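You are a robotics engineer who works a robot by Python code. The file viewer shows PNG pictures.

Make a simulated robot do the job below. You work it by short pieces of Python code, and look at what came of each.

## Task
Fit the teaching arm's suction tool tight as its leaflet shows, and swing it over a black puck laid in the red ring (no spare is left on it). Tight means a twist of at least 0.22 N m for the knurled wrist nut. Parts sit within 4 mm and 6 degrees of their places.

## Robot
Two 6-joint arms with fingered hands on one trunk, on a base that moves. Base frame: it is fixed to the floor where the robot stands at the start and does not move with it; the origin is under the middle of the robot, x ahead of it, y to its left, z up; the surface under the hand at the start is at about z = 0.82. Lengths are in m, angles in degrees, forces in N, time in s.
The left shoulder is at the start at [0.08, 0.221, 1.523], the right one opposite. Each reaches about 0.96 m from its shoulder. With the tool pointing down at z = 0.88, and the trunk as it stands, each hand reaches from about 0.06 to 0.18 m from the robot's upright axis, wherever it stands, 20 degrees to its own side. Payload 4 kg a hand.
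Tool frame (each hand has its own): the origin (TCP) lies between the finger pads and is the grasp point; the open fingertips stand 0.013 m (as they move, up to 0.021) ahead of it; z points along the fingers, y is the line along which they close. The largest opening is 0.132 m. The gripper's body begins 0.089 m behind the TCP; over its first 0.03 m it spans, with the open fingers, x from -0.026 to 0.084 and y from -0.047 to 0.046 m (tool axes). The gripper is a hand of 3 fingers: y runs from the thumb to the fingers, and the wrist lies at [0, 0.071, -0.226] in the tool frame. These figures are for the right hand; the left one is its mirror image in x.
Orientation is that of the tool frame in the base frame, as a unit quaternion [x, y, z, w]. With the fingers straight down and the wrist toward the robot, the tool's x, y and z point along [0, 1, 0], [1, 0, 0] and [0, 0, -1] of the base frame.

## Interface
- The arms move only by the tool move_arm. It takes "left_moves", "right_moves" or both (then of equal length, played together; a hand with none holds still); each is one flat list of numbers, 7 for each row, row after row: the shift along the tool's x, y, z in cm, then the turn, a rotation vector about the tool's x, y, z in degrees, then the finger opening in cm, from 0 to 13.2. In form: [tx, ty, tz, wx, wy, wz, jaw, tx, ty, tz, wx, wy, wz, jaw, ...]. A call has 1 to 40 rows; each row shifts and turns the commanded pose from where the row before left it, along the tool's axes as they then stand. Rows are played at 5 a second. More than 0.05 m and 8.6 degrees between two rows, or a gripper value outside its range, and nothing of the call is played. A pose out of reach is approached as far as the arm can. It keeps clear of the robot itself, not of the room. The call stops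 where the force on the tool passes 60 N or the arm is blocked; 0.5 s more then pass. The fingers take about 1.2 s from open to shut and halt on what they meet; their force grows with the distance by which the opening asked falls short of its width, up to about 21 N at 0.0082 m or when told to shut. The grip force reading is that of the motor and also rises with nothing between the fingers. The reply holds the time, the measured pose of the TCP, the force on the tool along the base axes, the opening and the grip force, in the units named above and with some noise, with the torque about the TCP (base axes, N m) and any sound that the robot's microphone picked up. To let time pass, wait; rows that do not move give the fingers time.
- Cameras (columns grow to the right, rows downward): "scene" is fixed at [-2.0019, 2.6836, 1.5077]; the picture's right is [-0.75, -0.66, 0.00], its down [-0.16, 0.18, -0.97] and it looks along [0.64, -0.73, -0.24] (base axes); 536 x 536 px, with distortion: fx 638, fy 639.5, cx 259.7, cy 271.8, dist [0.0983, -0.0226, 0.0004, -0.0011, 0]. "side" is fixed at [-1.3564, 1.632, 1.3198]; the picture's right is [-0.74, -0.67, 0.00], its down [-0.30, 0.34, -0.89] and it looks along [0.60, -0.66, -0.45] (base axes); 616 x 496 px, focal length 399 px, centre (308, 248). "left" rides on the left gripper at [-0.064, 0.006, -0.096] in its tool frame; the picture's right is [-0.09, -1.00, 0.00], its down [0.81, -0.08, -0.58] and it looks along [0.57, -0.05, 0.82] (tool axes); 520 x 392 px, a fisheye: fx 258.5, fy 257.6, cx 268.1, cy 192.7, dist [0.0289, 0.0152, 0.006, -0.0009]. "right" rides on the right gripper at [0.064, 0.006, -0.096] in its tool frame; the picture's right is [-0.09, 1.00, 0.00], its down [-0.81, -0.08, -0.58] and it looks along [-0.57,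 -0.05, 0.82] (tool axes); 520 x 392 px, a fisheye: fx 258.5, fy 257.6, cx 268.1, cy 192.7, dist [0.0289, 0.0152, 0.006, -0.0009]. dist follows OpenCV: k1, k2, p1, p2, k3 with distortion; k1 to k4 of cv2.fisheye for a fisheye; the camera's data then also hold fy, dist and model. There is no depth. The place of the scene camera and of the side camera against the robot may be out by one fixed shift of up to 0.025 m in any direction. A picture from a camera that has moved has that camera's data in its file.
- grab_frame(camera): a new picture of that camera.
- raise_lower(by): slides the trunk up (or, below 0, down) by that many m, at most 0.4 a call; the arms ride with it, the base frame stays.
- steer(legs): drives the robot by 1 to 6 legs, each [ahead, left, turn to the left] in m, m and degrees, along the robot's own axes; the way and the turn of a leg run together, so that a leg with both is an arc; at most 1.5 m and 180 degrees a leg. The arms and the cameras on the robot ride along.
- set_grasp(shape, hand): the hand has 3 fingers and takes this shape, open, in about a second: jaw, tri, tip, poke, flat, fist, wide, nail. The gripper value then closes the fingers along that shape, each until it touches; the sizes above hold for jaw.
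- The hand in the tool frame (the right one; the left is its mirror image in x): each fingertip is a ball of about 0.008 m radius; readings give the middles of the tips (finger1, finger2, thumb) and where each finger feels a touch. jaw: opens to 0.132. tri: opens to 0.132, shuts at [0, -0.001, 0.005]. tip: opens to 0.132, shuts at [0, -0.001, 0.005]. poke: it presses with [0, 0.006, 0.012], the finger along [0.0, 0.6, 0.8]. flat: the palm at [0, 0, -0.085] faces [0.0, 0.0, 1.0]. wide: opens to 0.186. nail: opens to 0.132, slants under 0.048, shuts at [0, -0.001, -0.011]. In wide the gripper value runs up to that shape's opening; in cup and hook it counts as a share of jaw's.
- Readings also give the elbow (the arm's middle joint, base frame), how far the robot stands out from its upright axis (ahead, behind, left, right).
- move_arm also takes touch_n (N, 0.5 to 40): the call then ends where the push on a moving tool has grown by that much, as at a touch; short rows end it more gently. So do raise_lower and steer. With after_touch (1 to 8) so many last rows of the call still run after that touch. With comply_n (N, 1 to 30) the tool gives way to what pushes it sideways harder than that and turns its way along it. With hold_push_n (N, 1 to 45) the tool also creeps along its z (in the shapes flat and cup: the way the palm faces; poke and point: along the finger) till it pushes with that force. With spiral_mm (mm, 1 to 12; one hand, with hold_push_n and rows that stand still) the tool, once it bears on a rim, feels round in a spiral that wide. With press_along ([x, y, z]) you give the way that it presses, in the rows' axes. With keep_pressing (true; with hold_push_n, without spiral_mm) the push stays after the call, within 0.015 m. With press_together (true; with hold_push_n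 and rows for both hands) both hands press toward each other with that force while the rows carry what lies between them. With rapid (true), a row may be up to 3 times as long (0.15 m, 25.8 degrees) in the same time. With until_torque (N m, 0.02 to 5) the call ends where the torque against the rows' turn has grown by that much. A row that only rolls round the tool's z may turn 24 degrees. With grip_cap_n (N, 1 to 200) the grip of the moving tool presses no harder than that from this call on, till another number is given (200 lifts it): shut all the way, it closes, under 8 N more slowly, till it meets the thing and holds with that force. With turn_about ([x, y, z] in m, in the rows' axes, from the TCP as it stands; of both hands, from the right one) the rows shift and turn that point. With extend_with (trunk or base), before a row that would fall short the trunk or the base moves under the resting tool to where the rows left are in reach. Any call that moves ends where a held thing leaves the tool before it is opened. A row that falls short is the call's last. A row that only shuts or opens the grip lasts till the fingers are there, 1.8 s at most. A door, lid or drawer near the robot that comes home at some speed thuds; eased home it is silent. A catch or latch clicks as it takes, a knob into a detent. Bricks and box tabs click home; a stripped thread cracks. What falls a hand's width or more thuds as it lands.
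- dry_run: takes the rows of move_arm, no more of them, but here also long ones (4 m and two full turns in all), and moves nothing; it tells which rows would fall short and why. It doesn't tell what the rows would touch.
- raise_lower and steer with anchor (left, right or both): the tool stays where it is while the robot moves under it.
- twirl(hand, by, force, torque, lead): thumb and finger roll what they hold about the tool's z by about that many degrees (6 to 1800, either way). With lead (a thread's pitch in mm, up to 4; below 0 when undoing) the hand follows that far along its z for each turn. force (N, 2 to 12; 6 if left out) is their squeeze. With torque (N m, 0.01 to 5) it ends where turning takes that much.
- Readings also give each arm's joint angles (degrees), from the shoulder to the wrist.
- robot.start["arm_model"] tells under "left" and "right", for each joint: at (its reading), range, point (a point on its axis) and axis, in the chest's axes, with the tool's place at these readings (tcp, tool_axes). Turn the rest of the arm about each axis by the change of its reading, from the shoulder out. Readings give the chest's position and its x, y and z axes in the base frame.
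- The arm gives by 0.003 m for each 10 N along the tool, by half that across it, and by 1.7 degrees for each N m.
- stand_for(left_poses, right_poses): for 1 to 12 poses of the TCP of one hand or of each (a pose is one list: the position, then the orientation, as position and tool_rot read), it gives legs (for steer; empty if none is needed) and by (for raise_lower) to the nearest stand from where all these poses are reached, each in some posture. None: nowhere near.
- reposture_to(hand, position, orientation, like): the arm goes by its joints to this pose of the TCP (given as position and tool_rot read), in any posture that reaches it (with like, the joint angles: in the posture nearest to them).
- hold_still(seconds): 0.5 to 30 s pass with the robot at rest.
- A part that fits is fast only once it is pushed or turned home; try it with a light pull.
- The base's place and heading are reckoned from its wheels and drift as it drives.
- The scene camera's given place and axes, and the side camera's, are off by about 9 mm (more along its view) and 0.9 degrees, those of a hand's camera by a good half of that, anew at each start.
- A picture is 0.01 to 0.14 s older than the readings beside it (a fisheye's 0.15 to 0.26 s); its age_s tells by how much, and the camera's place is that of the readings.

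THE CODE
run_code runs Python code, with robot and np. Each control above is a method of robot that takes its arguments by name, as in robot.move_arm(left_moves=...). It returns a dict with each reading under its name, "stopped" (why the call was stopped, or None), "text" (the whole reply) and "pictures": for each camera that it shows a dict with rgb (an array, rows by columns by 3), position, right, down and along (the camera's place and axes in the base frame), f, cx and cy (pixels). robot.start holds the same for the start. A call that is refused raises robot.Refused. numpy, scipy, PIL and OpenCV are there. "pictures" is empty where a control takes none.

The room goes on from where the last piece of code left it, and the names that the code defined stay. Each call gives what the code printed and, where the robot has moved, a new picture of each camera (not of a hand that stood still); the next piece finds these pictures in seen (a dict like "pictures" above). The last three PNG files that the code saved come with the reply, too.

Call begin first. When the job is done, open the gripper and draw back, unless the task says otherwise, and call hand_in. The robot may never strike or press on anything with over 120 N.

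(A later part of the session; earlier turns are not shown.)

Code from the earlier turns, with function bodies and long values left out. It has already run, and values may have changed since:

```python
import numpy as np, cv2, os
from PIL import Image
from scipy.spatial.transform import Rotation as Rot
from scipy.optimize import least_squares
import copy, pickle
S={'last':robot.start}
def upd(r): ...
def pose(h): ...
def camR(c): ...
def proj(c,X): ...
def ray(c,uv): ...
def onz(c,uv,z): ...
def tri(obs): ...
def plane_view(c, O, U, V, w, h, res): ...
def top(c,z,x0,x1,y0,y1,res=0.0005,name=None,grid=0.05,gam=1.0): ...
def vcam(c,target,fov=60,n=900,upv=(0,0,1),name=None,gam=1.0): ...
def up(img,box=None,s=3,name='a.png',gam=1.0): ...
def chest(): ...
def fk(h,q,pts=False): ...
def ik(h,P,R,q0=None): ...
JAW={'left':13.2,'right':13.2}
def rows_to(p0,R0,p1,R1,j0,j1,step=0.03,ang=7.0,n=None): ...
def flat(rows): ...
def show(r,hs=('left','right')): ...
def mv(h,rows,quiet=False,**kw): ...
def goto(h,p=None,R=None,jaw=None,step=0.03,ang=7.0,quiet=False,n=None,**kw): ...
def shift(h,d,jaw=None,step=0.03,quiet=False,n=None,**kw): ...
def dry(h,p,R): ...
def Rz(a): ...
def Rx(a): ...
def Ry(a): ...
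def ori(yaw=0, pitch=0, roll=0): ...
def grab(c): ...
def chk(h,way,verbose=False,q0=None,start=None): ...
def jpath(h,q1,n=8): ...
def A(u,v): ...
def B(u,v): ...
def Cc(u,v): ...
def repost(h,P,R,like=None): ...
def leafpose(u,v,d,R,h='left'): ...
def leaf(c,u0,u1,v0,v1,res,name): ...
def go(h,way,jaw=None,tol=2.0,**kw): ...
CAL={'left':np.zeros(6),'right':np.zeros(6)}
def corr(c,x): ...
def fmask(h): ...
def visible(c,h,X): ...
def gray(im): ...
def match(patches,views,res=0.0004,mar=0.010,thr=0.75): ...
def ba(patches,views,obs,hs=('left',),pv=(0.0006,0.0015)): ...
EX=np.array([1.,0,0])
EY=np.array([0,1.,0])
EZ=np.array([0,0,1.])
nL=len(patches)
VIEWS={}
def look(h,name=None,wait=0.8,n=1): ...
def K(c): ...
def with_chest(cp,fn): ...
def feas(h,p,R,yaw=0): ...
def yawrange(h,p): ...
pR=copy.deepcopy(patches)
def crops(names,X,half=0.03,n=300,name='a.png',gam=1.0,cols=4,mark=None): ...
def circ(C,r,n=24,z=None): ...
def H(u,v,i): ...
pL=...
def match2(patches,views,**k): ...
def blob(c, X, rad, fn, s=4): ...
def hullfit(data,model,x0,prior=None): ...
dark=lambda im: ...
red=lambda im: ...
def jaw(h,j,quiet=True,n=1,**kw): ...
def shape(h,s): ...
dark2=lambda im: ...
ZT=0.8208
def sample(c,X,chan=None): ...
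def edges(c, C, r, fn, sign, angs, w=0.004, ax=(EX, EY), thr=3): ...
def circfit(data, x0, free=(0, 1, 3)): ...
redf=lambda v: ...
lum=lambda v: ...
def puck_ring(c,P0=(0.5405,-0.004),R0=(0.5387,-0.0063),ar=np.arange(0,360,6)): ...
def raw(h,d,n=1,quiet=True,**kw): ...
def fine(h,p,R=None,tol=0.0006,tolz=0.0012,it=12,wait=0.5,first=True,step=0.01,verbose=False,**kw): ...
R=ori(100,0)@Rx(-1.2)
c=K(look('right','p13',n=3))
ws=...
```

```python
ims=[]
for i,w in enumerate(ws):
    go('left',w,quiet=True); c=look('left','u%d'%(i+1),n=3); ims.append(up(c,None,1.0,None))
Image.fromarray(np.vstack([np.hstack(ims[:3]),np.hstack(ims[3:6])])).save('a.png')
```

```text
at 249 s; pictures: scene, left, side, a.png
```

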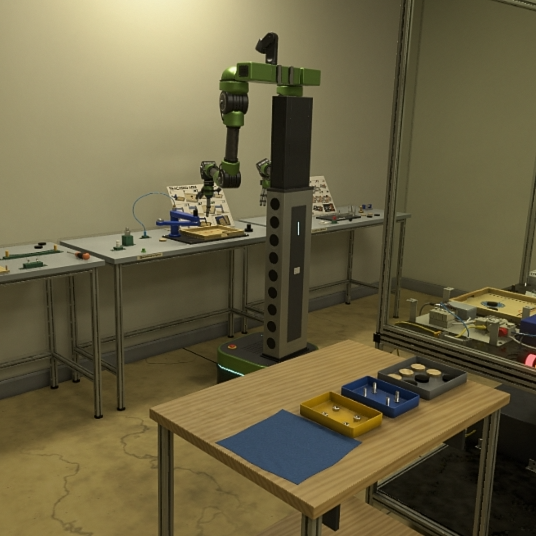

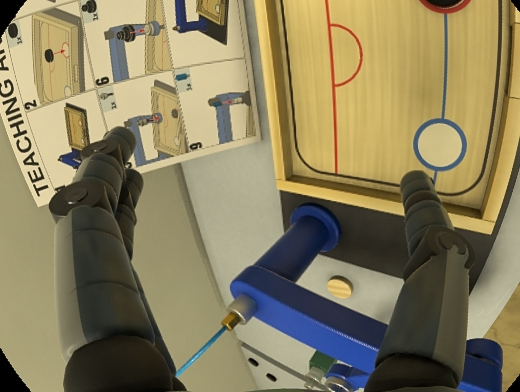

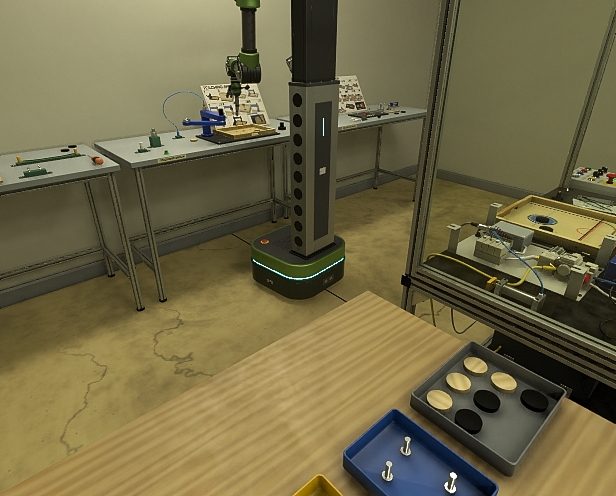

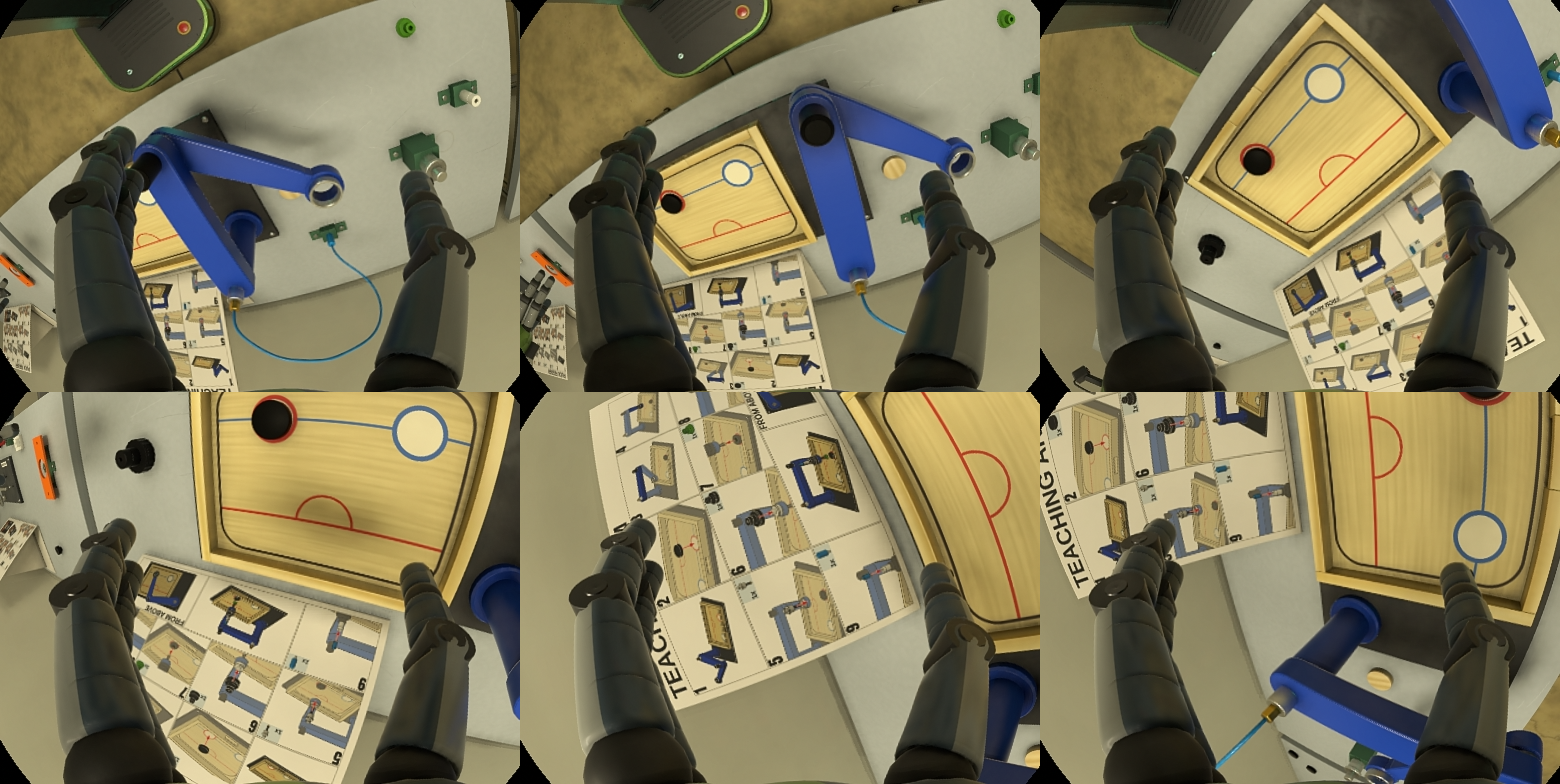

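```python
def ba(patches,views,obs,hs=('left',),pv=(0.0006,0.0015),zfix={},det=True):
    ids=sorted(set(o[0] for o in obs)); ix={p:i for i,p in enumerate(ids)}; nv=len(views)
    x0=np.r_[np.concatenate([CAL[h] for h in hs]),np.zeros(6*nv),np.concatenate([patches[p][0] for p in ids])]
    byv={vi:(np.array([ix[o[0]] for o in obs if o[1]==vi],int),np.array([o[2] for o in obs if o[1]==vi])) for vi in range(nv)}
    k=6*len(hs); zi=[ix[p] for p in zfix if p in ix]; zv=np.array([zfix[p] for p in zfix if p in ix])
    def f(x,det=False):
        X=x[k+6*nv:].reshape(-1,3); out=[]
        for vi,(h,c0) in enumerate(views):
            I,uv=byv[vi]
            if len(I)==0: continue
            cal=x[6*hs.index(h):6*hs.index(h)+6] if h in hs else CAL[h]
            e=proj(corr(c0,cal+x[k+6*vi:k+6*vi+6]),X[I])-uv; out.append(e.ravel()/0.2)
            if det: print(vi,h,len(I),'rms px %.2f'%np.sqrt((e**2).mean()),'dv',(x[k+6*vi:k+6*vi+3]*1000).round(2),np.degrees(x[k+6*vi+3:k+6*vi+6]).round(2))
        out.append((x[k:k+6*nv].reshape(-1,6)/np.array([pv[0]]*3+[pv[1]]*3)).ravel())
        out.append((x[:k].reshape(-1,6)/np.array([.005]*3+[.009]*3)).ravel())
        if len(zi): out.append((X[zi,2]-zv)/0.0008)
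        return np.concatenate(out)
    s=least_squares(f,x0,loss='soft_l1',f_scale=2.0,x_scale=0.001,max_nfev=25); f(s.x,det)
    cov=np.linalg.inv(s.jac.T@s.jac); sd=np.sqrt(np.diag(cov))
    for i,h in enumerate(hs):
        CAL[h]=s.x[6*i:6*i+6]; print(h,CAL[h][:3]*1000,np.degrees(CAL[h][3:]),'sd',sd[6*i:6*i+3]*1000,np.degrees(sd[6*i+3:6*i+6]))
    return {p:s.x[k+6*nv:].reshape(-1,3)[ix[p]] for p in ids}
names=['t1','t2','t3','t4','t5','u1','u2','u3','u4','u5','u6','r1','r2','r3','r4','r5','r6','r7','p8','p12','p13']
vA=[(VIEWS[n]['h'],VIEWS[n]) for n in names]
pA=copy.deepcopy(pR[:nL]); zf={}
for p,s in[((.555,.131,.837),.058),((.636,.044,.837),.07),((.648,.016,.837),.025),((.653,.076,.837),.025),((.66,.168,.837),.025),((.639,-.075,.837),.025),((.534,-.068,.837),.025),((.684,-.068,.837),.035),((.703,.152,.837),.035),((.503,-.056,.837),.035)]:
    zf[len(pA)]=0.837; pA.append([np.array(p),-EY,-EX,s])
for p,s in[((.70,-.125,.83),.014),((.756,.279,.83),.014),((.46,-.103,.83),.014),((0.5517,-0.2289,0.8674),.016)]: pA.append([np.array(p),-EY,-EX,s])
nB=len(pA); pA+=copy.deepcopy(pL); zf[nB+7]=ZT
for q in pA[nB:]: q[0]=q[0]+[0,0,0.004]
for it in range(2):
    obs=match(pA[:nB],vA,mar=0.008)+[(p+nB,v,uv) for p,v,uv in match2(pA[nB:],vA)]; print(len(obs))
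    Xs=ba(pA,vA,obs,hs=('left','right'),pv=(0.0003,0.0008),zfix=zf,det=it==1)
    for p,X in Xs.items(): pA[p][0]=X
for p in Xs:
    if p>=nL: print(p,Xs[p],[names[o[1]] for o in obs if o[0]==p])
```

```text
263
left [-2.1209  3.7634  0.2879] [ 0.1418 -0.091   0.1567] sd [0.2947 0.3149 0.3795] [0.0473 0.0506 0.0438]
right [-5.1614 -3.5996 -0.9206] [-0.1603 -0.2108  0.1174] sd [0.3246 0.2752 0.36  ] [0.0473 0.0553 0.0454]
281
0 left 9 rms px 0.13 dv [ 0.08 -0.17  0.09] [ 0.03  0.03 -0.01]
1 left 7 rms px 0.19 dv [ 0.45 -0.56 -0.26] [0.05 0.01 0.02]
2 left 6 rms px 0.22 dv [-0.2   0.03  0.22] [-0.   -0.04  0.02]
3 left 8 rms px 0.21 dv [-0.19 -0.05  0.31] [ 0.02  0.02 -0.03]
4 left 6 rms px 0.24 dv [ 0.11  0.33 -0.03] [-0.03  0.01  0.03]
5 left 7 rms px 0.55 dv [-0.08 -0.19 -0.3 ] [ 0.03 -0.02  0.04]
6 left 10 rms px 0.09 dv [0.39 0.8  0.21] [-0.13  0.07 -0.03]
7 left 27 rms px 0.07 dv [-0.3   0.03 -0.45] [-0.02 -0.03  0.03]
8 left 22 rms px 0.07 dv [ 0.29  0.07 -0.06] [ 0.01  0.05 -0.06]
9 left 21 rms px 0.07 dv [-0.31 -0.19  0.66] [-0.01 -0.04 -0.  ]
10 left 12 rms px 0.06 dv [-0.15  0.08 -0.27] [ 0.   -0.04 -0.  ]
11 right 17 rms px 0.06 dv [-0.56 -0.05 -0.25] [ 0.02 -0.05 -0.05]
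12 right 26 rms px 0.10 dv [ 0.36  0.1  -0.35] [-0.01  0.04  0.04]
13 right 20 rms px 0.16 dv [0.55 0.27 0.06] [-0.09  0.06 -0.01]
14 right 10 rms px 0.33 dv [0.69 0.07 0.07] [-0.03  0.04 -0.01]
15 right 10 rms px 0.37 dv [-0.3  -0.14  0.11] [ 0.02  0.02 -0.03]
16 right 13 rms px 0.07 dv [ 0.36 -0.16 -0.41] [ 0.01  0.02 -0.01]
17 right 13 rms px 0.10 dv [-0.09  0.55  0.03] [-0.04 -0.05  0.06]
18 right 11 rms px 0.08 dv [-0.72 -0.23  0.96] [ 0.08 -0.02  0.02]
19 right 13 rms px 0.06 dv [-0.15 -0.22  0.55] [ 0.01 -0.06  0.02]
20 right 13 rms px 0.08 dv [-0.12 -0.08 -0.36] [ 0.01  0.   -0.  ]
left [-2.2529  3.9919  0.138 ] [ 0.1688 -0.0857  0.1989] sd [0.2854 0.2824 0.3432] [0.043  0.0463 0.037 ]
right [-5.3029 -3.517  -1.0873] [-0.1591 -0.1796  0.1591] sd [0.3037 0.2595 0.3372] [0.0437 0.0505 0.0409]
32 [0.5536 0.1347 0.8371] ['u4', 'u3', 'p13', 'p12', 'u2', 'r7']
33 [0.6352 0.0436 0.8367] ['u6', 'u3', 'r6', 'u2', 'r2']
34 [0.6466 0.0171 0.8366] ['u5', 'u6', 'u4', 'p13', 'p12', 'p8', 'r7', 'u3', 'r6', 'r3', 'u2', 'r2', 'r5']
35 [0.6516 0.0782 0.8367] ['u5', 'u4', 'u6', 'u3', 'p13', 'p12', 'p8', 'u2', 'r6', 'u1', 'r2']
36 [0.6595 0.1713 0.8372] ['u6', 'r6', 'r2']
37 [ 0.6418 -0.0771  0.836 ] ['u4', 'p13', 'p12', 'r7', 'p8', 'r6', 'r3', 'u3', 'r5']
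38 [ 0.5351 -0.0687  0.8366] ['r7', 'p13', 'p12', 'p8', 'r6', 'u4', 'u3']
39 [ 0.6879 -0.0691  0.8367] ['u4', 'p13', 'p12', 'r7', 'p8', 'u3', 'r3', 'r2', 'r4']
40 [0.7036 0.1551 0.837 ] ['u6', 'u3', 'u2', 'r6', 'r2']
41 [ 0.5022 -0.0561  0.8373] ['r6', 'r3', 'u3']
42 [ 0.6908 -0.1045  0.8558] ['u4', 'r1', 'r2', 'r3', 'r7', 'u3', 'r5']
45 [ 0.5531 -0.2276  0.8643] ['r3', 'r2', 'r5', 'r4', 'r7', 'u4', 'u3']
46 [0.6486 0.6854 0.8689] ['t3', 't4', 't2', 't5', 't1', 'u1']
47 [0.7093 0.5756 0.9167] ['t4', 't1']
48 [0.5155 0.6232 0.8388] ['t2', 't3', 't1', 'u1']
49 [0.6455 0.6573 0.8241] ['t3', 't4', 't2', 't5', 't1', 'u1']
50 [0.6501 0.715  0.8255] ['t3', 't4', 't2', 't1', 't5', 'u1']
51 [0.7128 0.6097 0.8264] ['t3', 't4', 't2', 't5', 't1']
52 [0.7096 0.5357 0.8201] ['t4', 't1', 'u1', 'u2']
53 [0.727  0.6365 0.8226] ['t3', 't4', 't2', 't5', 't1']
55 [0.8193 0.3967 0.8223] ['t5', 't4', 'u1', 't2', 't1']
at 249 s; pictures: none, as the robot has not moved
```

```python
print('brass',tri([(K('u1'),(235,309)),(K('u2'),(861-520,292)),(K('u6'),(1265-1040,716-392))]))
print('wrist',tri([(K('u1'),(326,192)),(K('u2'),(962-520,161)),(K('t5'),H(1077,914,3))]))
print('knob',tri([(K('u1'),(143,175)),(K('u2'),(817-520,131))]))
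a=crops(['u1','u2','t5','u6'],np.array([0.485,0.295,0.99]),0.05,380,None,gam=0.6)
b=crops(['u1','u2','t5','t4'],np.array([0.63,0.40,0.935]),0.04,380,None,gam=0.8)
c_=crops(['u1','u2','u3','u6'],np.array([0.703,0.243,0.985]),0.04,380,None,gam=0.8)
Image.fromarray(np.vstack([a,b,c_])).save('a.png')
```

```text
brass (array([0.7035, 0.2463, 1.007 ]), [1.6, 2.0, 0.7])
wrist (array([0.6207, 0.4218, 0.9507]), [1.7, 2.4, 0.8])
knob (array([0.4894, 0.2866, 0.9939]), [0.1, 0.1])
at 249 s; pictures: a.png
```

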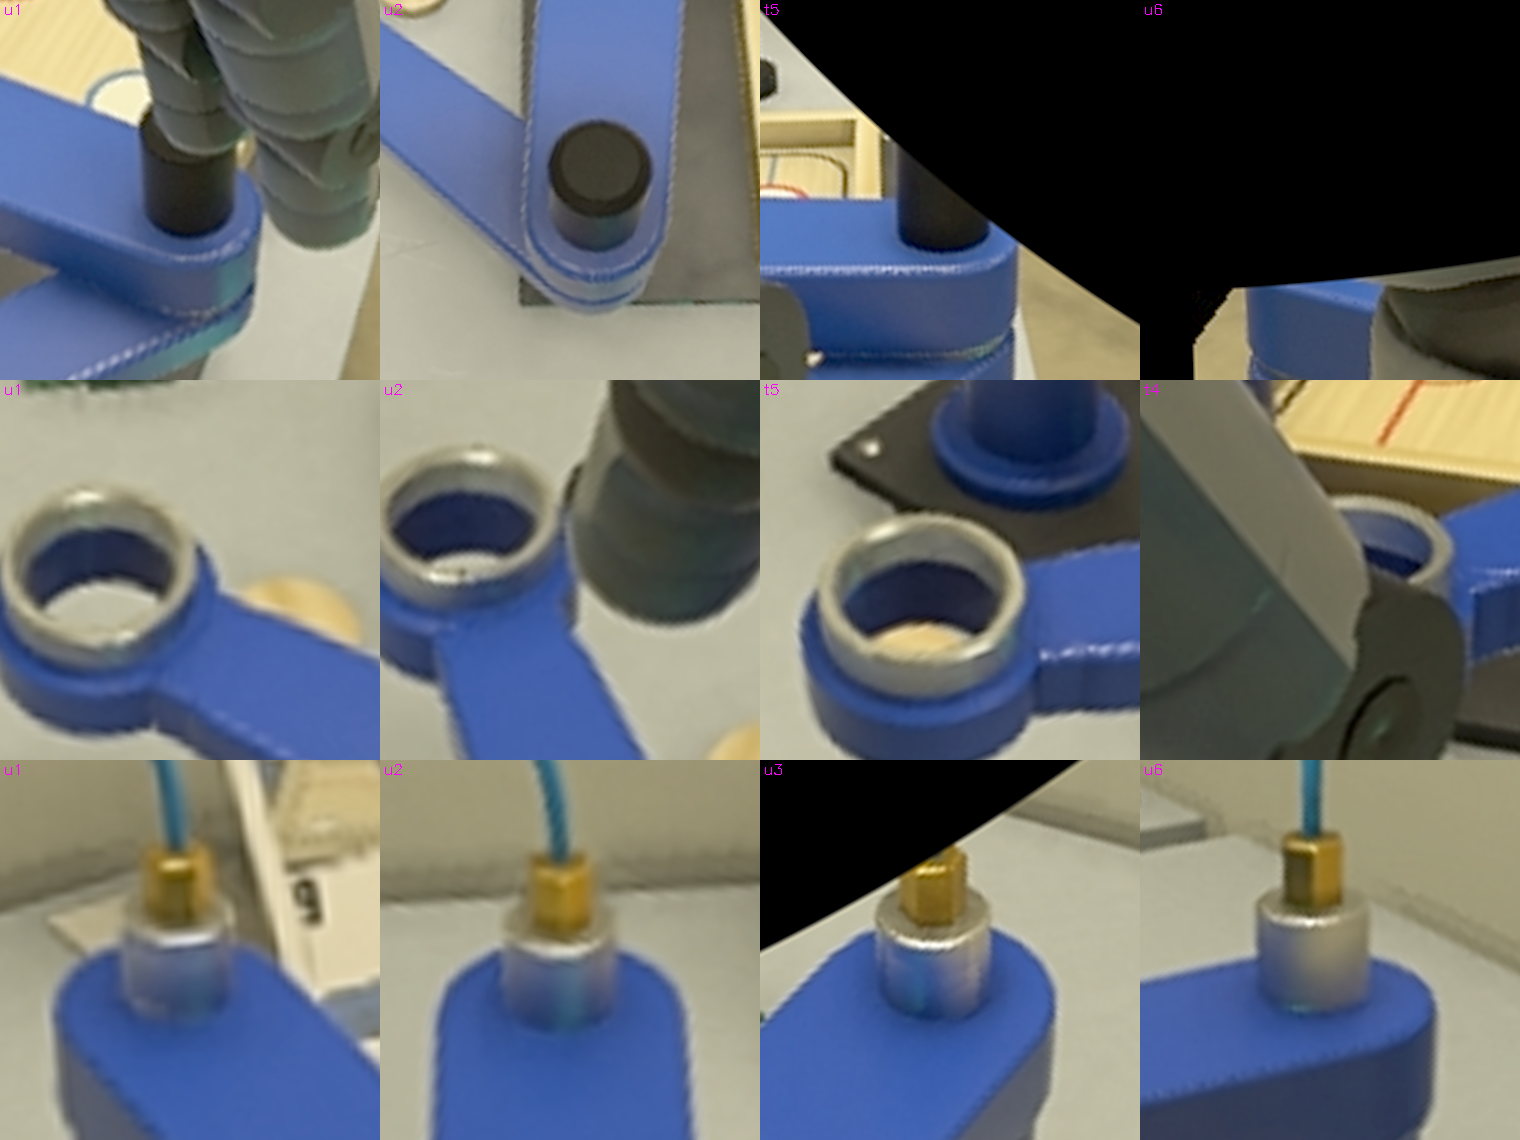

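```python
def vc(nm,X,half,n):
    c=K(nm); X=np.array(X,float); d=np.linalg.norm(c['position']-X); a=(X-c['position'])/d
    o=c['position']; upv=np.array((0,0,1.) if abs(a[2])<.97 else (1.,0,0)); r=np.cross(a,upv); r/=np.linalg.norm(r); dn=np.cross(a,r); w=2*half/d
    return dict(position=o,right=r,down=dn,along=a,f=n/w,cx=n/2,cy=n/2)
def tric(X,half,n,**kw): return tri([(vc(k,X,half,n),uv) for k,uv in kw.items()])
print('collar base',tric([0.703,0.243,0.985],.04,380,u1=(176,232),u2=(179,238),u3=(174,222),u6=(173,228)))
print('brass top',tric([0.703,0.243,0.985],.04,380,u1=(176,92),u2=(181,100),u6=(172,76)))
print('knob base',tric([0.485,0.295,0.99],.05,380,u1=(188,203),u2=(217,205),t5=(183,229)))
print('socket top',tric([0.63,0.40,0.935],.04,380,u1=(100,186),u2=(89,143),t5=(162,212)))
v=vc('u2',[0.485,0.295,0.99],.05,380)
for z in(1.0,1.005,1.01,1.015): print(z,onz(v,(220,166),z),np.linalg.norm(onz(v,(169,170),z)-onz(v,(272,170),z)))
v=vc('t5',[0.63,0.40,0.935],.04,380); print(np.linalg.norm(onz(v,(58,212),0.95)-onz(v,(267,212),0.95)),np.linalg.norm(onz(v,(74,212),0.95)-onz(v,(250,212),0.95)),np.linalg.norm(onz(v,(40,260),0.935)-onz(v,(280,260),0.935)))
```

```text
collar base (array([0.7018, 0.2465, 0.9754]), [1.3, 1.5, 0.5, 0.6])
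brass top (array([0.7015, 0.2463, 1.0094]), [1.4, 1.4, 0.5])
knob base (array([0.4862, 0.2874, 0.9742]), [1.2, 0.8, 0.5])
socket top (array([0.6234, 0.4194, 0.949 ]), [1.6, 1.4, 0.4])
1.0 [0.4869 0.2871 1.    ] 0.0259544365410866
1.005 [0.485  0.2876 1.005 ] 0.025252856901724918
1.01 [0.483 0.288 1.01 ] 0.02455127726236319
1.015 [0.481  0.2885 1.015 ] 0.02384969762300157
0.03969417659269455 0.033426675025426955 0.04783728988224609
at 249 s; pictures: none, as the robot has not moved
```

```python
SH=np.array([0.7017,0.2464]); L1_=0.22; L2_=0.19
def elbow(a): return SH+L1_*np.array([np.cos(np.radians(a)),np.sin(np.radians(a))])
def knobpose(a,z=0.996):
    yaw=-150+(a-169.2)/107.1*40; R=ori(yaw,0); return np.r_[elbow(a),z]-R@[0,0.002,0],R
pre=[([0.58,0.10,1.05],ori(-60,40)),([0.55,0.12,1.05],ori(-125,10)),([0.50,0.20,1.06],ori(-150,0)),knobpose(169.2,1.05)]
arc=[knobpose(a) for a in np.linspace(169.2,276.3,8)]
for x in chk('left',pre+arc): print(x)
```

```text
([-19.9, -2.1, 0.0, 110.5, 0.1, -108.5, -40.3], 0)
([-31.5, 3.6, 0.0, 106.8, -31.1, -105.9, -103.6], 0)
([-29.3, -14.1, 0.0, 124.9, -33.4, -88.0, -126.6], 0)
([-11.7, -21.5, 0.0, 128.9, -25.9, -76.8, -139.5], 0)
([-11.7, -22.5, 0.0, 120.5, -27.2, -68.4, -135.1], 0)
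([-25.9, -19.1, 0.0, 118.1, -35.0, -79.5, -118.1], 0)
([-35.2, -11.9, 0.0, 112.2, -38.6, -89.5, -107.0], 0)
([-39.7, -2.8, 0.0, 103.4, -40.1, -96.0, -99.4], 0)
([-40.8, 7.1, 0.0, 92.0, -40.4, -99.2, -93.3], 0)
([-39.6, 17.4, 0.0, 78.1, -40.1, -99.5, -87.4], 0)
([-37.1, 28.4, 0.0, 61.3, -39.3, -97.1, -81.2], 0)
([-33.8, 42.0, 0.0, 37.7, -38.6, -90.8, -73.1], 0)
at 249 s; pictures: none, as the robot has not moved
```

```python
go('left',pre,quiet=True); jaw('left',5.0)
c=K(look('left','k1',n=2))
im=crops(['k1'],np.array([0.486,0.2875,0.99]),0.04,600,'a.png',gam=0.6,mark=[circ([*elbow(169.2),1.004],0.0125),circ([*elbow(169.2),0.974],0.0125)])
```

```text
at 260 s; pictures: scene, left, side, a.png
```

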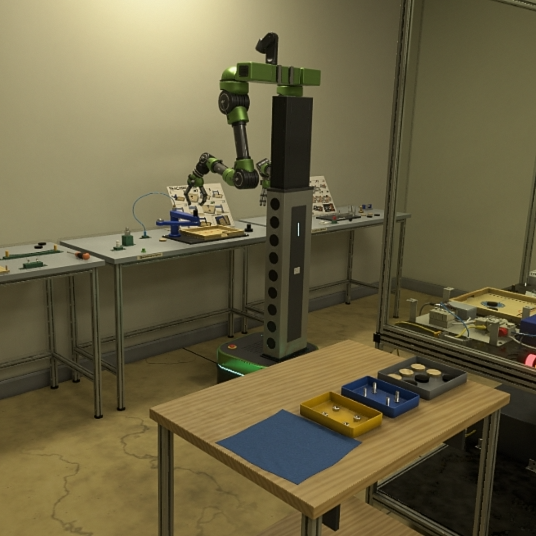

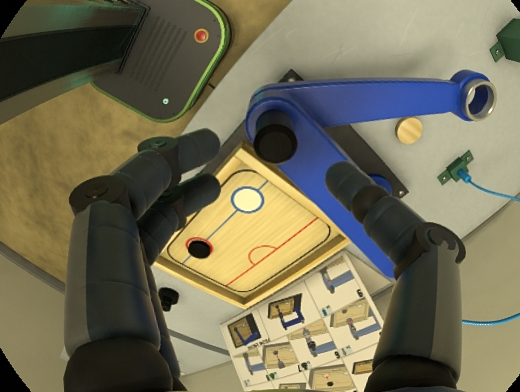

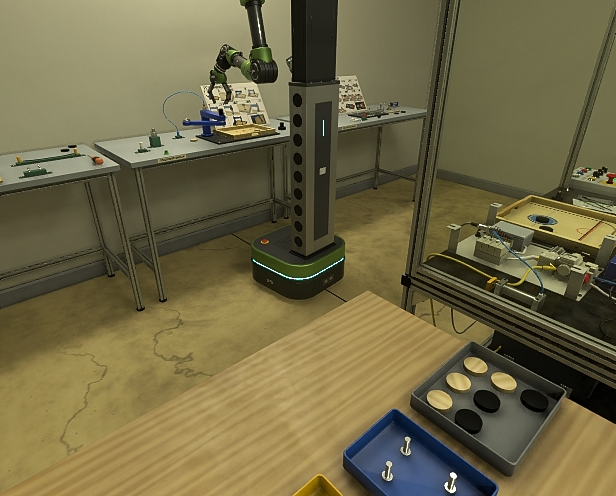

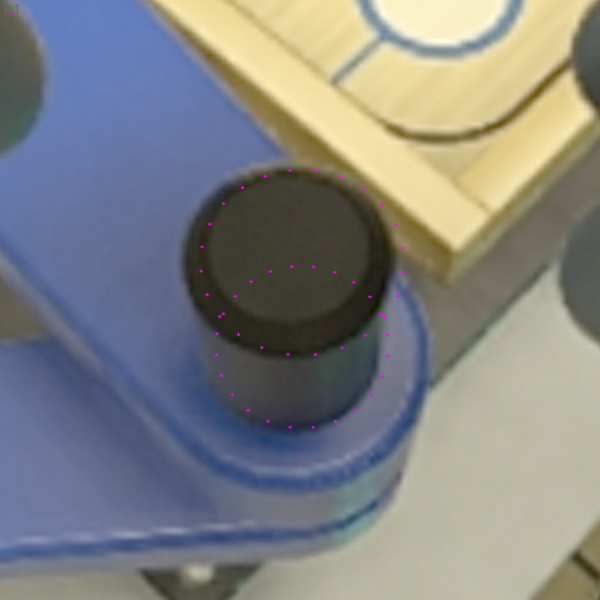

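```python
p,R=knobpose(169.2); p=p+[0.0012,0.0008,0]
r=goto('left',p,R,step=0.008,touch_n=4)
r=jaw('left',0,quiet=False,grip_cap_n=4)
def swing(h,a0,a1,da=2.0,off=np.zeros(3),**kw):
    n=int(np.ceil(abs(a1-a0)/da)); rows=[]; pp,Rp=knobpose(a0)
    for a in np.linspace(a0,a1,n+1)[1:]:
        pn,Rn=knobpose(a); rows+=rows_to(pp,Rp,pn,Rn,0,JAW[h],n=1); pp,Rp=pn,Rn
    return mv(h,rows,**kw)
r=swing('left',169.2,181,da=1.2,touch_n=12)
r=upd(robot.hold_still(seconds=0.6)); show(r,('left',))
```

```text
t=262.8 stopped=None
 left p=[0.4892, 0.2894, 0.9981] q=[0.867, -0.498, 0.0, 0.001] F=[0.2, 1.0, -0.9] T=[0.01, 0.0, -0.01] open=0.0483 grip=0.1 J=[-12.0, -22.7, 0.0, 121.1, -27.4, -68.8, -134.7]
 extra: {"left joints allow a turn about the tool's z of": [20.0, -70.0]}
t=264.7 stopped=None
 left p=[0.4893, 0.2894, 0.998] q=[0.867, -0.499, 0.0, 0.001] F=[0.0, -0.7, 0.9] T=[0.02, 0.01, -0.01] open=0.0179 grip=2.7 J=[-12.0, -22.7, 0.0, 121.1, -27.5, -68.7, -134.7]
 extra: {'left_mean force': [-0.09, -0.03, -0.06], 'left_touch': [[-0.0086, 0.0138, 0.0047], [0.0075, 0.0112, 0.0058], [-0.0014, -0.0095, 0.0041]], 'right_mean force': [0.24, 0.07, 0.01], "left joints allow a turn about the tool's z of": [20.0, -70.0]}
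t=266.4 stopped=stopped in row 6 (left hand): the held thing left the tool; the commanded pose is now the measured one
 left p=[0.4891, 0.2682, 0.9971] q=[0.873, -0.487, 0.001, 0.001] F=[1.6, -3.7, -1.0] T=[0.01, 0.0, -0.04] open=0.0161 grip=4.1 J=[-16.8, -21.8, 0.0, 120.4, -30.2, -71.9, -129.0]
 extra: {'left_touch': [None, None, [-0.0066, -0.0112, 0.0016]], "left joints allow a turn about the tool's z of": [30.0, -60.0], 'stopped in row 6 (left hand)': 'the held thing left the tool; the commanded pose is now the measured one'}
t=267.0 stopped=None
 left p=[0.4896, 0.2686, 0.9973] q=[0.873, -0.487, 0.001, 0.001] F=[2.3, -3.0, 0.5] T=[0.0, 0.01, -0.05] open=0.0135 grip=4.0 J=[-16.8, -21.7, 0.0, 120.4, -30.2, -71.9, -129.1]
 extra: {'left_mean force': [1.9, -2.82, 0.24], 'left_touch': [None, None, [-0.0069, -0.0094, 0.0031]], 'right_mean force': [-0.01, -0.29, 0.08]}
at 267 s; pictures: scene, left, side
```

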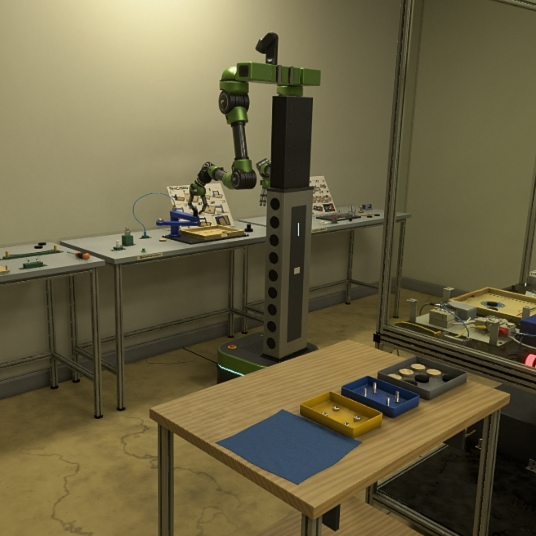

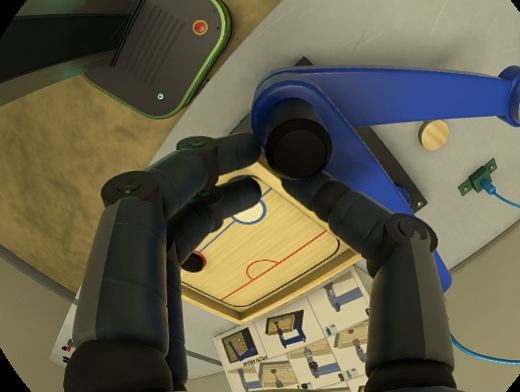

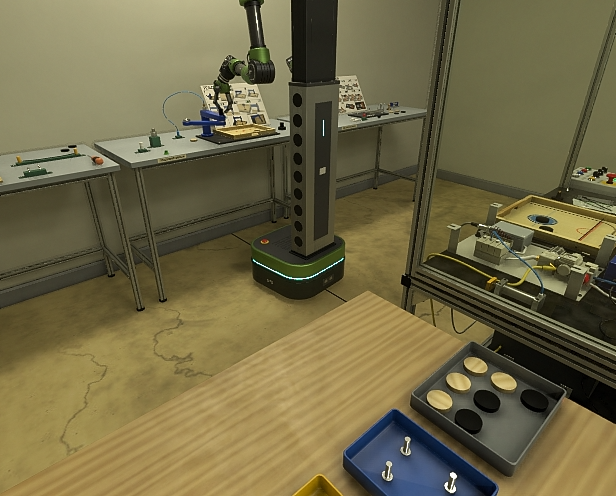

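```python
jaw('left',6.0,grip_cap_n=200)
c=K(look('left','k2',n=2))
def fitknob(c,X0,rad=0.03):
    q=blob(c,np.r_[X0[:2],1.0],rad,lambda im:np.minimum(38-im.mean(2),14-(im[...,2]-im[...,0])))
    return q
crops(['k2'],np.r_[elbow(171),0.99],0.04,600,'a.png',gam=0.6,mark=[circ([*elbow(171),1.003],0.0125),circ([*elbow(171),0.974],0.012)])
print(pose('left'))
```

```text
(array([0.4904, 0.269 , 0.9978]), array([[ 0.5253, -0.8509,  0.0008],
       [-0.8509, -0.5253, -0.0027],
       [ 0.0027,  0.0008, -1.    ]]))
at 271 s; pictures: scene, left, side, a.png
```

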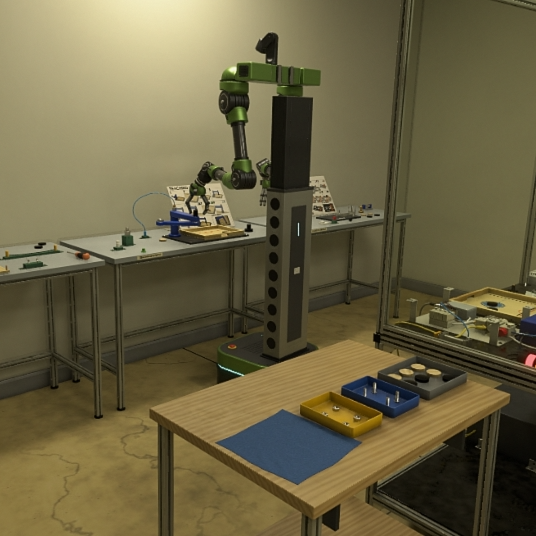

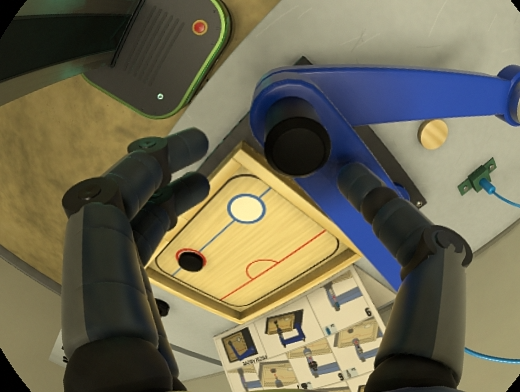

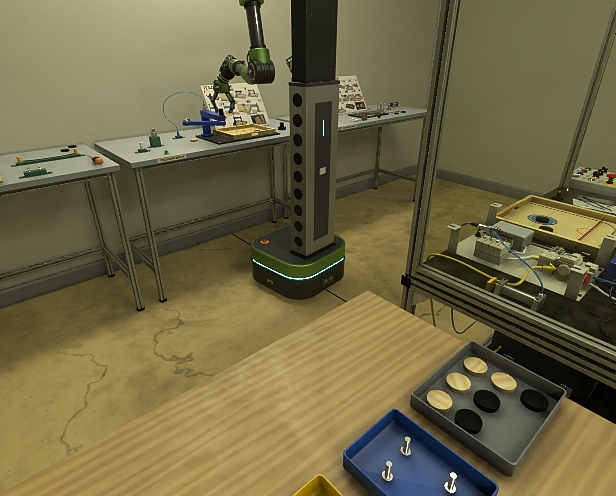

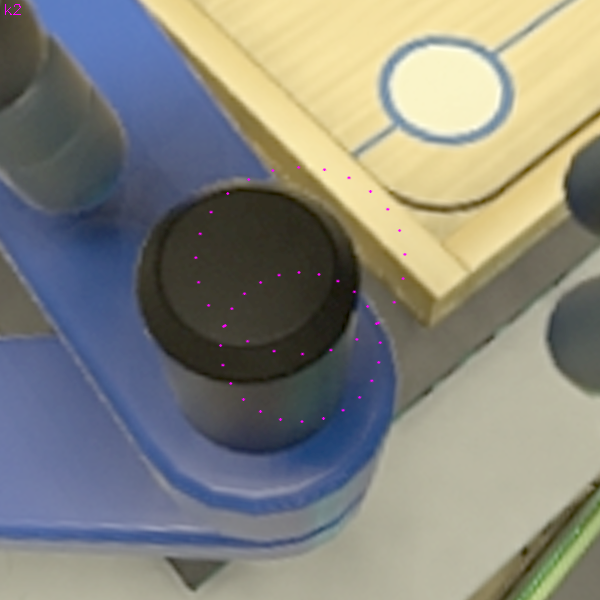

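```python
KOFF=np.array([0.0012,0.0008])
SH=SH+KOFF*0.5
def knobpose(a,z=0.995,yaw=None):
    yaw=KY[1]+(a-KY[0]); R=ori(yaw,0); return np.r_[elbow(a),z]-R@[0,0.002,0],R
KY=[169.1,-140]
print(chk('left',[knobpose(a) for a in(169.1,180,190,200,206)]))
p,R=knobpose(169.1)
fine('left',p,R,tol=0.001,tolz=0.002)
r=jaw('left',0,quiet=False,grip_cap_n=200)
for a in(169.1,170.1,171.1,172.1):
    r=swing('left',a,a+1,da=0.5,touch_n=12,quiet=True)
    r2=upd(robot.hold_still(seconds=0.5)); print(a+1,r['left_ft_force'],r2['left_mean force'],r2['left_position'],knobpose(a+1)[0],r2['left_opening'],r2.get('left_touch'))
    if r['stopped']: break
```

```text
[([-13.4, -20.9, 0.0, 119.3, -32.2, -74.6, -124.8], 0), ([-23.8, -17.5, 0.0, 116.8, -38.2, -87.5, -107.9], 0), ([-30.7, -12.5, 0.0, 112.7, -40.5, -98.8, -95.6], 0), ([-35.0, -6.3, 0.0, 106.9, -40.6, -108.3, -84.9], 0), ([-36.5, -2.3, 0.0, 102.8, -39.8, -113.0, -78.8], 0)]
t=275.6 stopped=None
 left p=[0.4886, 0.2901, 0.9953] q=[0.906, -0.423, 0.0, 0.001] F=[1.3, 1.5, 0.2] T=[0.06, 0.01, 0.04] open=0.0167 grip=16.4 J=[-13.5, -21.5, 0.0, 119.8, -32.2, -74.2, -124.5]
 extra: {'left_mean force': [0.25, 0.36, 0.1], 'left_touch': [[-0.007, 0.013, 0.0045], [0.0067, 0.0134, 0.0047], [0.0003, -0.01, 0.004]], 'right_mean force': [-0.05, 0.05, -0.21], "left joints allow a turn about the tool's z of": [30.0, -60.0]}
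170.1 [2.6, 3.7, -0.6] [2.52, 3.76, -0.13] [0.487, 0.2867, 0.9933] [0.4871 0.2859 0.995 ] 0.0162 [[-0.0078, 0.0136, 0.0043], [0.0062, 0.0122, 0.0055], [0.0008, -0.0113, 0.0043]]
171.1 [2.6, 4.2, 0.4] [3.26, 3.83, 0.06] [0.4875, 0.2829, 0.9942] [0.4864 0.2822 0.995 ] 0.0162 [[-0.0076, 0.0133, 0.0052], [0.0059, 0.012, 0.0053], [0.0005, -0.0111, 0.0052]]
172.1 [4.9, 3.6, 0.1] [4.36, 3.66, 0.11] [0.4876, 0.2804, 0.9948] [0.4859 0.2784 0.995 ] 0.0161 [[-0.0077, 0.0132, 0.0054], [0.0072, 0.0121, 0.0049], [0.0004, -0.0108, 0.0042]]
173.1 [4.9, 3.8, -0.1] [4.71, 3.4, -0.12] [0.4856, 0.2767, 0.9938] [0.4853 0.2746 0.995 ] 0.0161 [[-0.0081, 0.0133, 0.005], [0.0074, 0.0127, 0.0046], [-0.0005, -0.0112, 0.0042]]
at 281 s; pictures: scene, left, side
```

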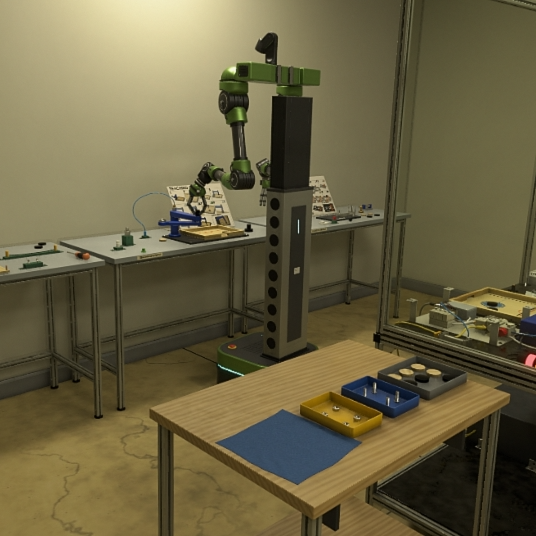

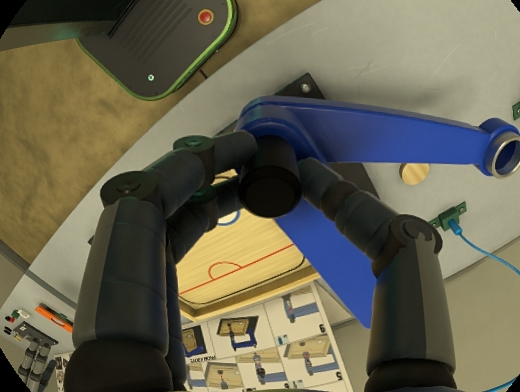

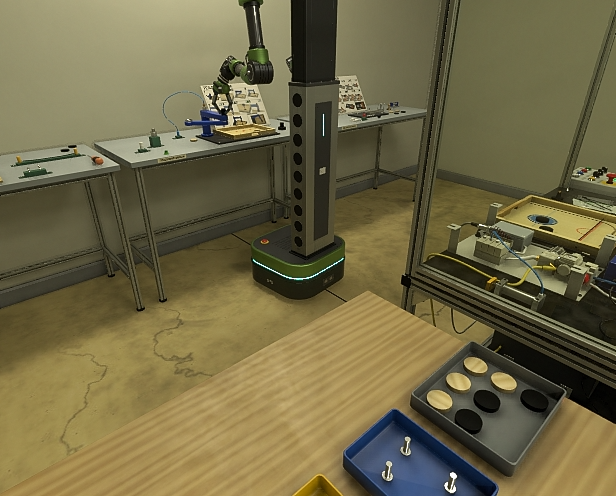

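```python
LOG=[]
def arc_force(h,a0,a1,centre,rad,seg=4.0,da=1.0,lim=12,gain=0.00022,turn=1.0,verbose=True):
    a=a0; F=np.array(S['last'].get(h+'_mean force',[0,0,0]))
    while abs(a1-a)>1e-6:
        b=a+np.clip(a1-a,-seg,seg); n=int(np.ceil(abs(b-a)/da-1e-9)); p,R=pose(h)
        er=np.array([np.cos(np.radians(a)),np.sin(np.radians(a)),0]); cor=er*np.clip((F@er)*gain,-.002,.002)+EZ*np.clip(F[2]*gain*.7,-.001,.001)
        g=R@[0,0.002,0]; rows=[]; pos=lambda t:np.r_[centre+rad*np.array([np.cos(np.radians(t)),np.sin(np.radians(t))]),0]-Rz((t-a)*turn)@g
        ts=np.linspace(a,b,n+1)
        for i in range(n):
            Ri=Rz((ts[i]-a)*turn)@R; d=pos(ts[i+1])-pos(ts[i])+(cor if i==0 else 0)
            rows.append(list(Ri.T@d*100)+list(Ri.T@EZ*(ts[i+1]-ts[i])*turn)+[JAW[h]])
        r=mv(h,rows,True,touch_n=lim); r2=upd(robot.hold_still(seconds=0.5)); F=np.array(r2[h+'_mean force']); p,R=pose(h)
        er=np.array([np.cos(np.radians(b)),np.sin(np.radians(b)),0]); et=np.cross(EZ,er); k=p+R@[0,0.002,0]
        LOG.append((b,k,F@er,F@et))
        if verbose: print('%.1f'%b,k,'Fr %.1f Ft %.1f Fz %.1f'%(F@er,F@et,F[2]),'Tz',r2[h+'_torque'][2],r2[h+'_opening'],'J6',r2[h+'_joint angles'][5],'geo ang %.1f r %.4f'%(np.degrees(np.arctan2(*(k[:2]-centre)[::-1]))%360,np.linalg.norm(k[:2]-centre)))
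        a=b
        if r['stopped'] or any('out of reach' in x for x in r): show(r,(h,)); return False
    return True
arc_force('left',173.1,203,SH,0.22)
```

```text
177.1 [0.4834 0.2589 0.9944] Fr -1.6 Ft -4.2 Fz -0.1 Tz 0.03 0.0161 J6 -84.2 geo ang 176.8 r 0.2193
181.1 [0.4828 0.2443 0.9929] Fr -0.0 Ft -3.3 Fz -0.4 Tz 0.04 0.0161 J6 -88.9 geo ang 180.6 r 0.2195
185.1 [0.4827 0.2292 0.9956] Fr -2.8 Ft -4.1 Fz -0.7 Tz 0.0 0.0162 J6 -93.5 geo ang 184.6 r 0.2203
189.1 [0.4852 0.2138 0.9942] Fr -3.6 Ft -4.3 Fz 0.0 Tz 0.06 0.0166 J6 -98.2 geo ang 188.6 r 0.2196
193.1 [0.4878 0.1978 0.9944] Fr -1.8 Ft -4.0 Fz 0.2 Tz 0.07 0.0166 J6 -102.2 geo ang 192.9 r 0.2200
197.1 [0.4914 0.1844 0.9937] Fr 2.7 Ft -4.0 Fz -0.3 Tz 0.04 0.0166 J6 -106.0 geo ang 196.5 r 0.2199
201.1 [0.4976 0.1681 0.9948] Fr 0.5 Ft -4.4 Fz -0.3 Tz 0.02 0.0166 J6 -109.5 geo ang 201.0 r 0.2193
203.0 [0.5    0.1621 0.9945] Fr -1.4 Ft -4.1 Fz -0.2 Tz 0.06 0.0166 J6 -111.0 geo ang 202.7 r 0.2193
at 296 s; pictures: scene, left, side
```

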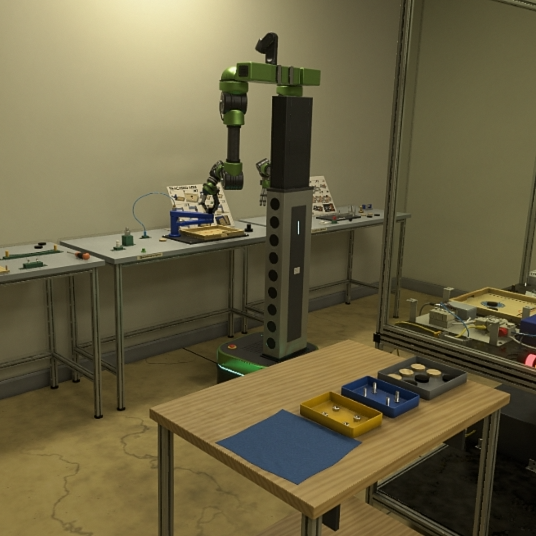

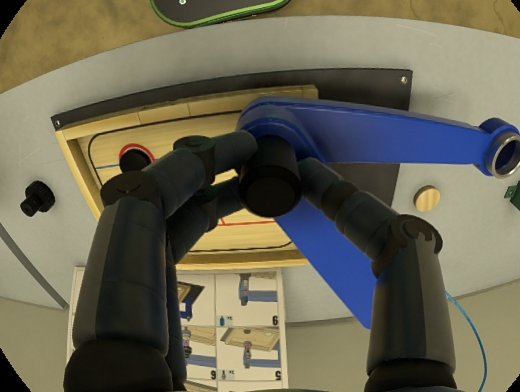

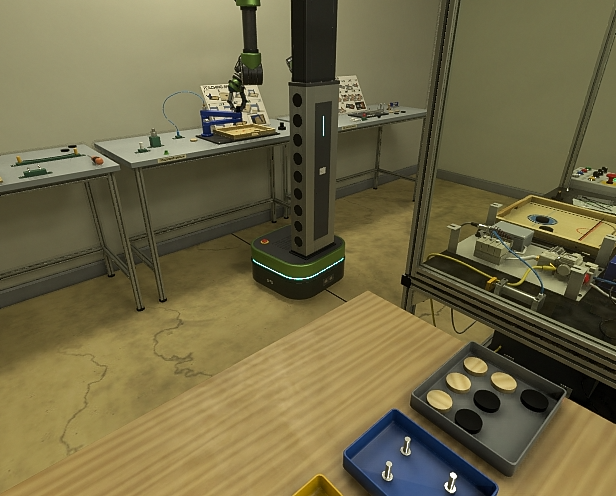

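```python
def regrip(a,yaw,a1):
    KY[:]=[a,yaw]; c=chk('left',[knobpose(t) for t in np.linspace(a,a1,4)]); print(c)
    assert max(w for q,w in c)<1
    jaw('left',5.0); p,R=knobpose(a); p=p-np.r_[(elbow(a)-SH)/0.22*0.0005,0]
    goto('left',p,R,quiet=True); fine('left',p,R,first=False,tol=0.001,tolz=0.0015)
    r=jaw('left',0); r=upd(robot.hold_still(seconds=0.5)); print(r['left_mean force'],r['left_opening'],r.get('left_touch'))
regrip(202.6,-158,240)
arc_force('left',202.6,240,SH,0.2195,seg=5)
```

```text
[([-34.6, -13.5, 0.0, 113.4, -33.2, -77.5, -122.8], 0), ([-39.2, -4.8, 0.0, 105.2, -38.0, -87.8, -109.3], 0), ([-40.7, 4.6, 0.0, 94.7, -40.1, -95.7, -98.0], 0), ([-40.2, 14.4, 0.0, 82.1, -40.2, -101.1, -87.1], 0)]
[1.75, 1.04, 0.38] 0.0173 [[-0.0083, 0.0119, 0.0053], [0.0094, 0.0131, 0.0044], [0.0011, -0.0103, 0.0039]]
207.6 [0.5077 0.1464 0.9952] Fr -2.2 Ft -4.6 Fz -0.1 Tz 0.04 0.0173 J6 -82.2 geo ang 207.3 r 0.2190
212.6 [0.5164 0.1324 0.9945] Fr -4.5 Ft -3.7 Fz -0.2 Tz -0.03 0.0173 J6 -86.3 geo ang 211.6 r 0.2183
217.6 [0.5285 0.1146 0.9944] Fr -0.7 Ft -3.8 Fz -0.2 Tz 0.03 0.0172 J6 -89.5 geo ang 217.3 r 0.2184
222.6 [0.5403 0.0996 0.9936] Fr 1.3 Ft -3.9 Fz 0.6 Tz 0.06 0.0173 J6 -93.1 geo ang 222.3 r 0.2189
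227.6 [0.554  0.0858 0.9945] Fr 2.2 Ft -4.0 Fz 0.0 Tz 0.02 0.0173 J6 -95.8 geo ang 227.3 r 0.2188
232.6 [0.5684 0.0735 0.9949] Fr -1.1 Ft -3.8 Fz -0.1 Tz -0.01 0.0177 J6 -98.4 geo ang 232.3 r 0.2190
237.6 [0.5833 0.0639 0.9935] Fr -1.7 Ft -3.5 Fz 0.4 Tz -0.01 0.0177 J6 -100.7 geo ang 236.9 r 0.2182
240.0 [0.5913 0.0585 0.9936] Fr -0.6 Ft -3.4 Fz 0.2 Tz -0.03 0.0177 J6 -101.5 geo ang 239.5 r 0.2186
at 323 s; pictures: scene, left, side
```

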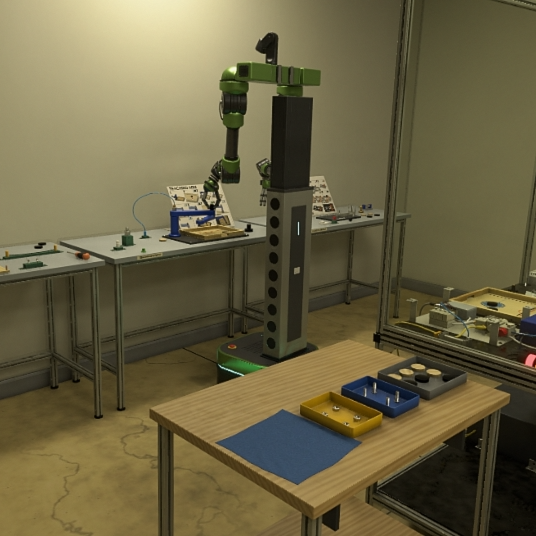

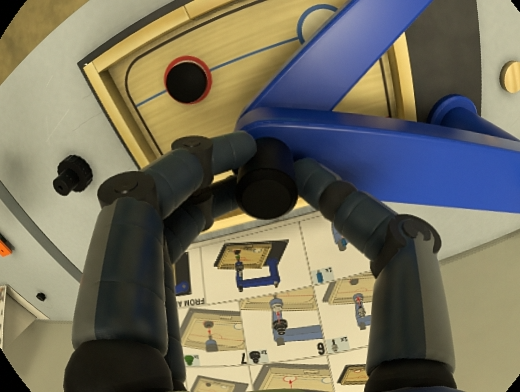

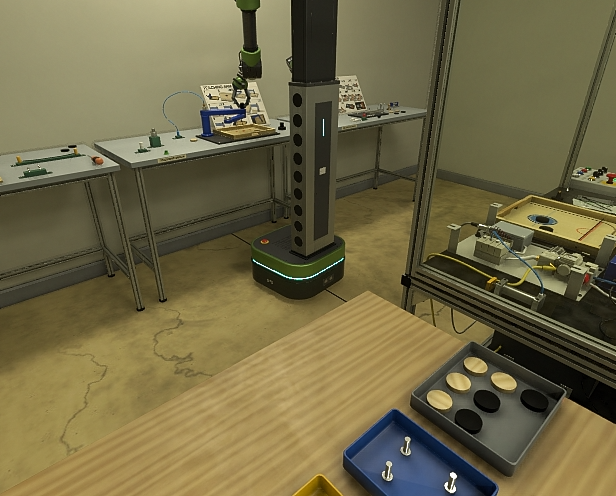

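```python
regrip(239.4,-155,276.3)
arc_force('left',239.4,274,SH,0.219,seg=5)
```

```text
[([-39.5, 7.7, 0.0, 91.1, -35.8, -81.0, -115.6], 0), ([-38.7, 17.2, 0.0, 78.3, -38.6, -85.3, -104.5], 0), ([-36.7, 27.4, 0.0, 62.9, -39.8, -87.8, -93.2], 0), ([-34.0, 39.7, 0.0, 41.8, -39.7, -87.2, -80.3], 0)]
[0.68, 0.45, -0.2] 0.0185 [[-0.008, 0.0093, 0.0041], [0.0087, 0.0111, 0.0042], [0.0006, -0.0113, 0.0035]]
244.4 [0.6049 0.0515 0.9935] Fr -1.2 Ft -3.6 Fz -0.2 Tz -0.07 0.0185 J6 -83.2 geo ang 243.5 r 0.2183
249.4 [0.6247 0.0422 0.9933] Fr 1.2 Ft -2.9 Fz 0.4 Tz -0.05 0.0182 J6 -85.0 geo ang 249.2 r 0.2188
254.4 [0.6407 0.0372 0.9941] Fr -1.5 Ft -3.7 Fz -1.9 Tz -0.04 0.0182 J6 -86.6 geo ang 253.6 r 0.2185
259.4 [0.6622 0.0319 0.994 ] Fr 2.2 Ft -3.2 Fz -0.0 Tz 0.0 0.0182 J6 -87.6 geo ang 259.4 r 0.2186
264.4 [0.6798 0.0305 0.9941] Fr -1.8 Ft -3.3 Fz -0.4 Tz -0.05 0.0182 J6 -88.4 geo ang 264.1 r 0.2175
269.4 [0.6988 0.0284 0.9947] Fr 0.5 Ft -3.5 Fz -0.3 Tz -0.04 0.0178 J6 -89.0 geo ang 269.1 r 0.2185
274.0 [0.7166 0.0288 0.9952] Fr -1.1 Ft -3.8 Fz -0.1 Tz -0.06 0.0176 J6 -89.1 geo ang 273.8 r 0.2185
at 351 s; pictures: scene, left, side
```

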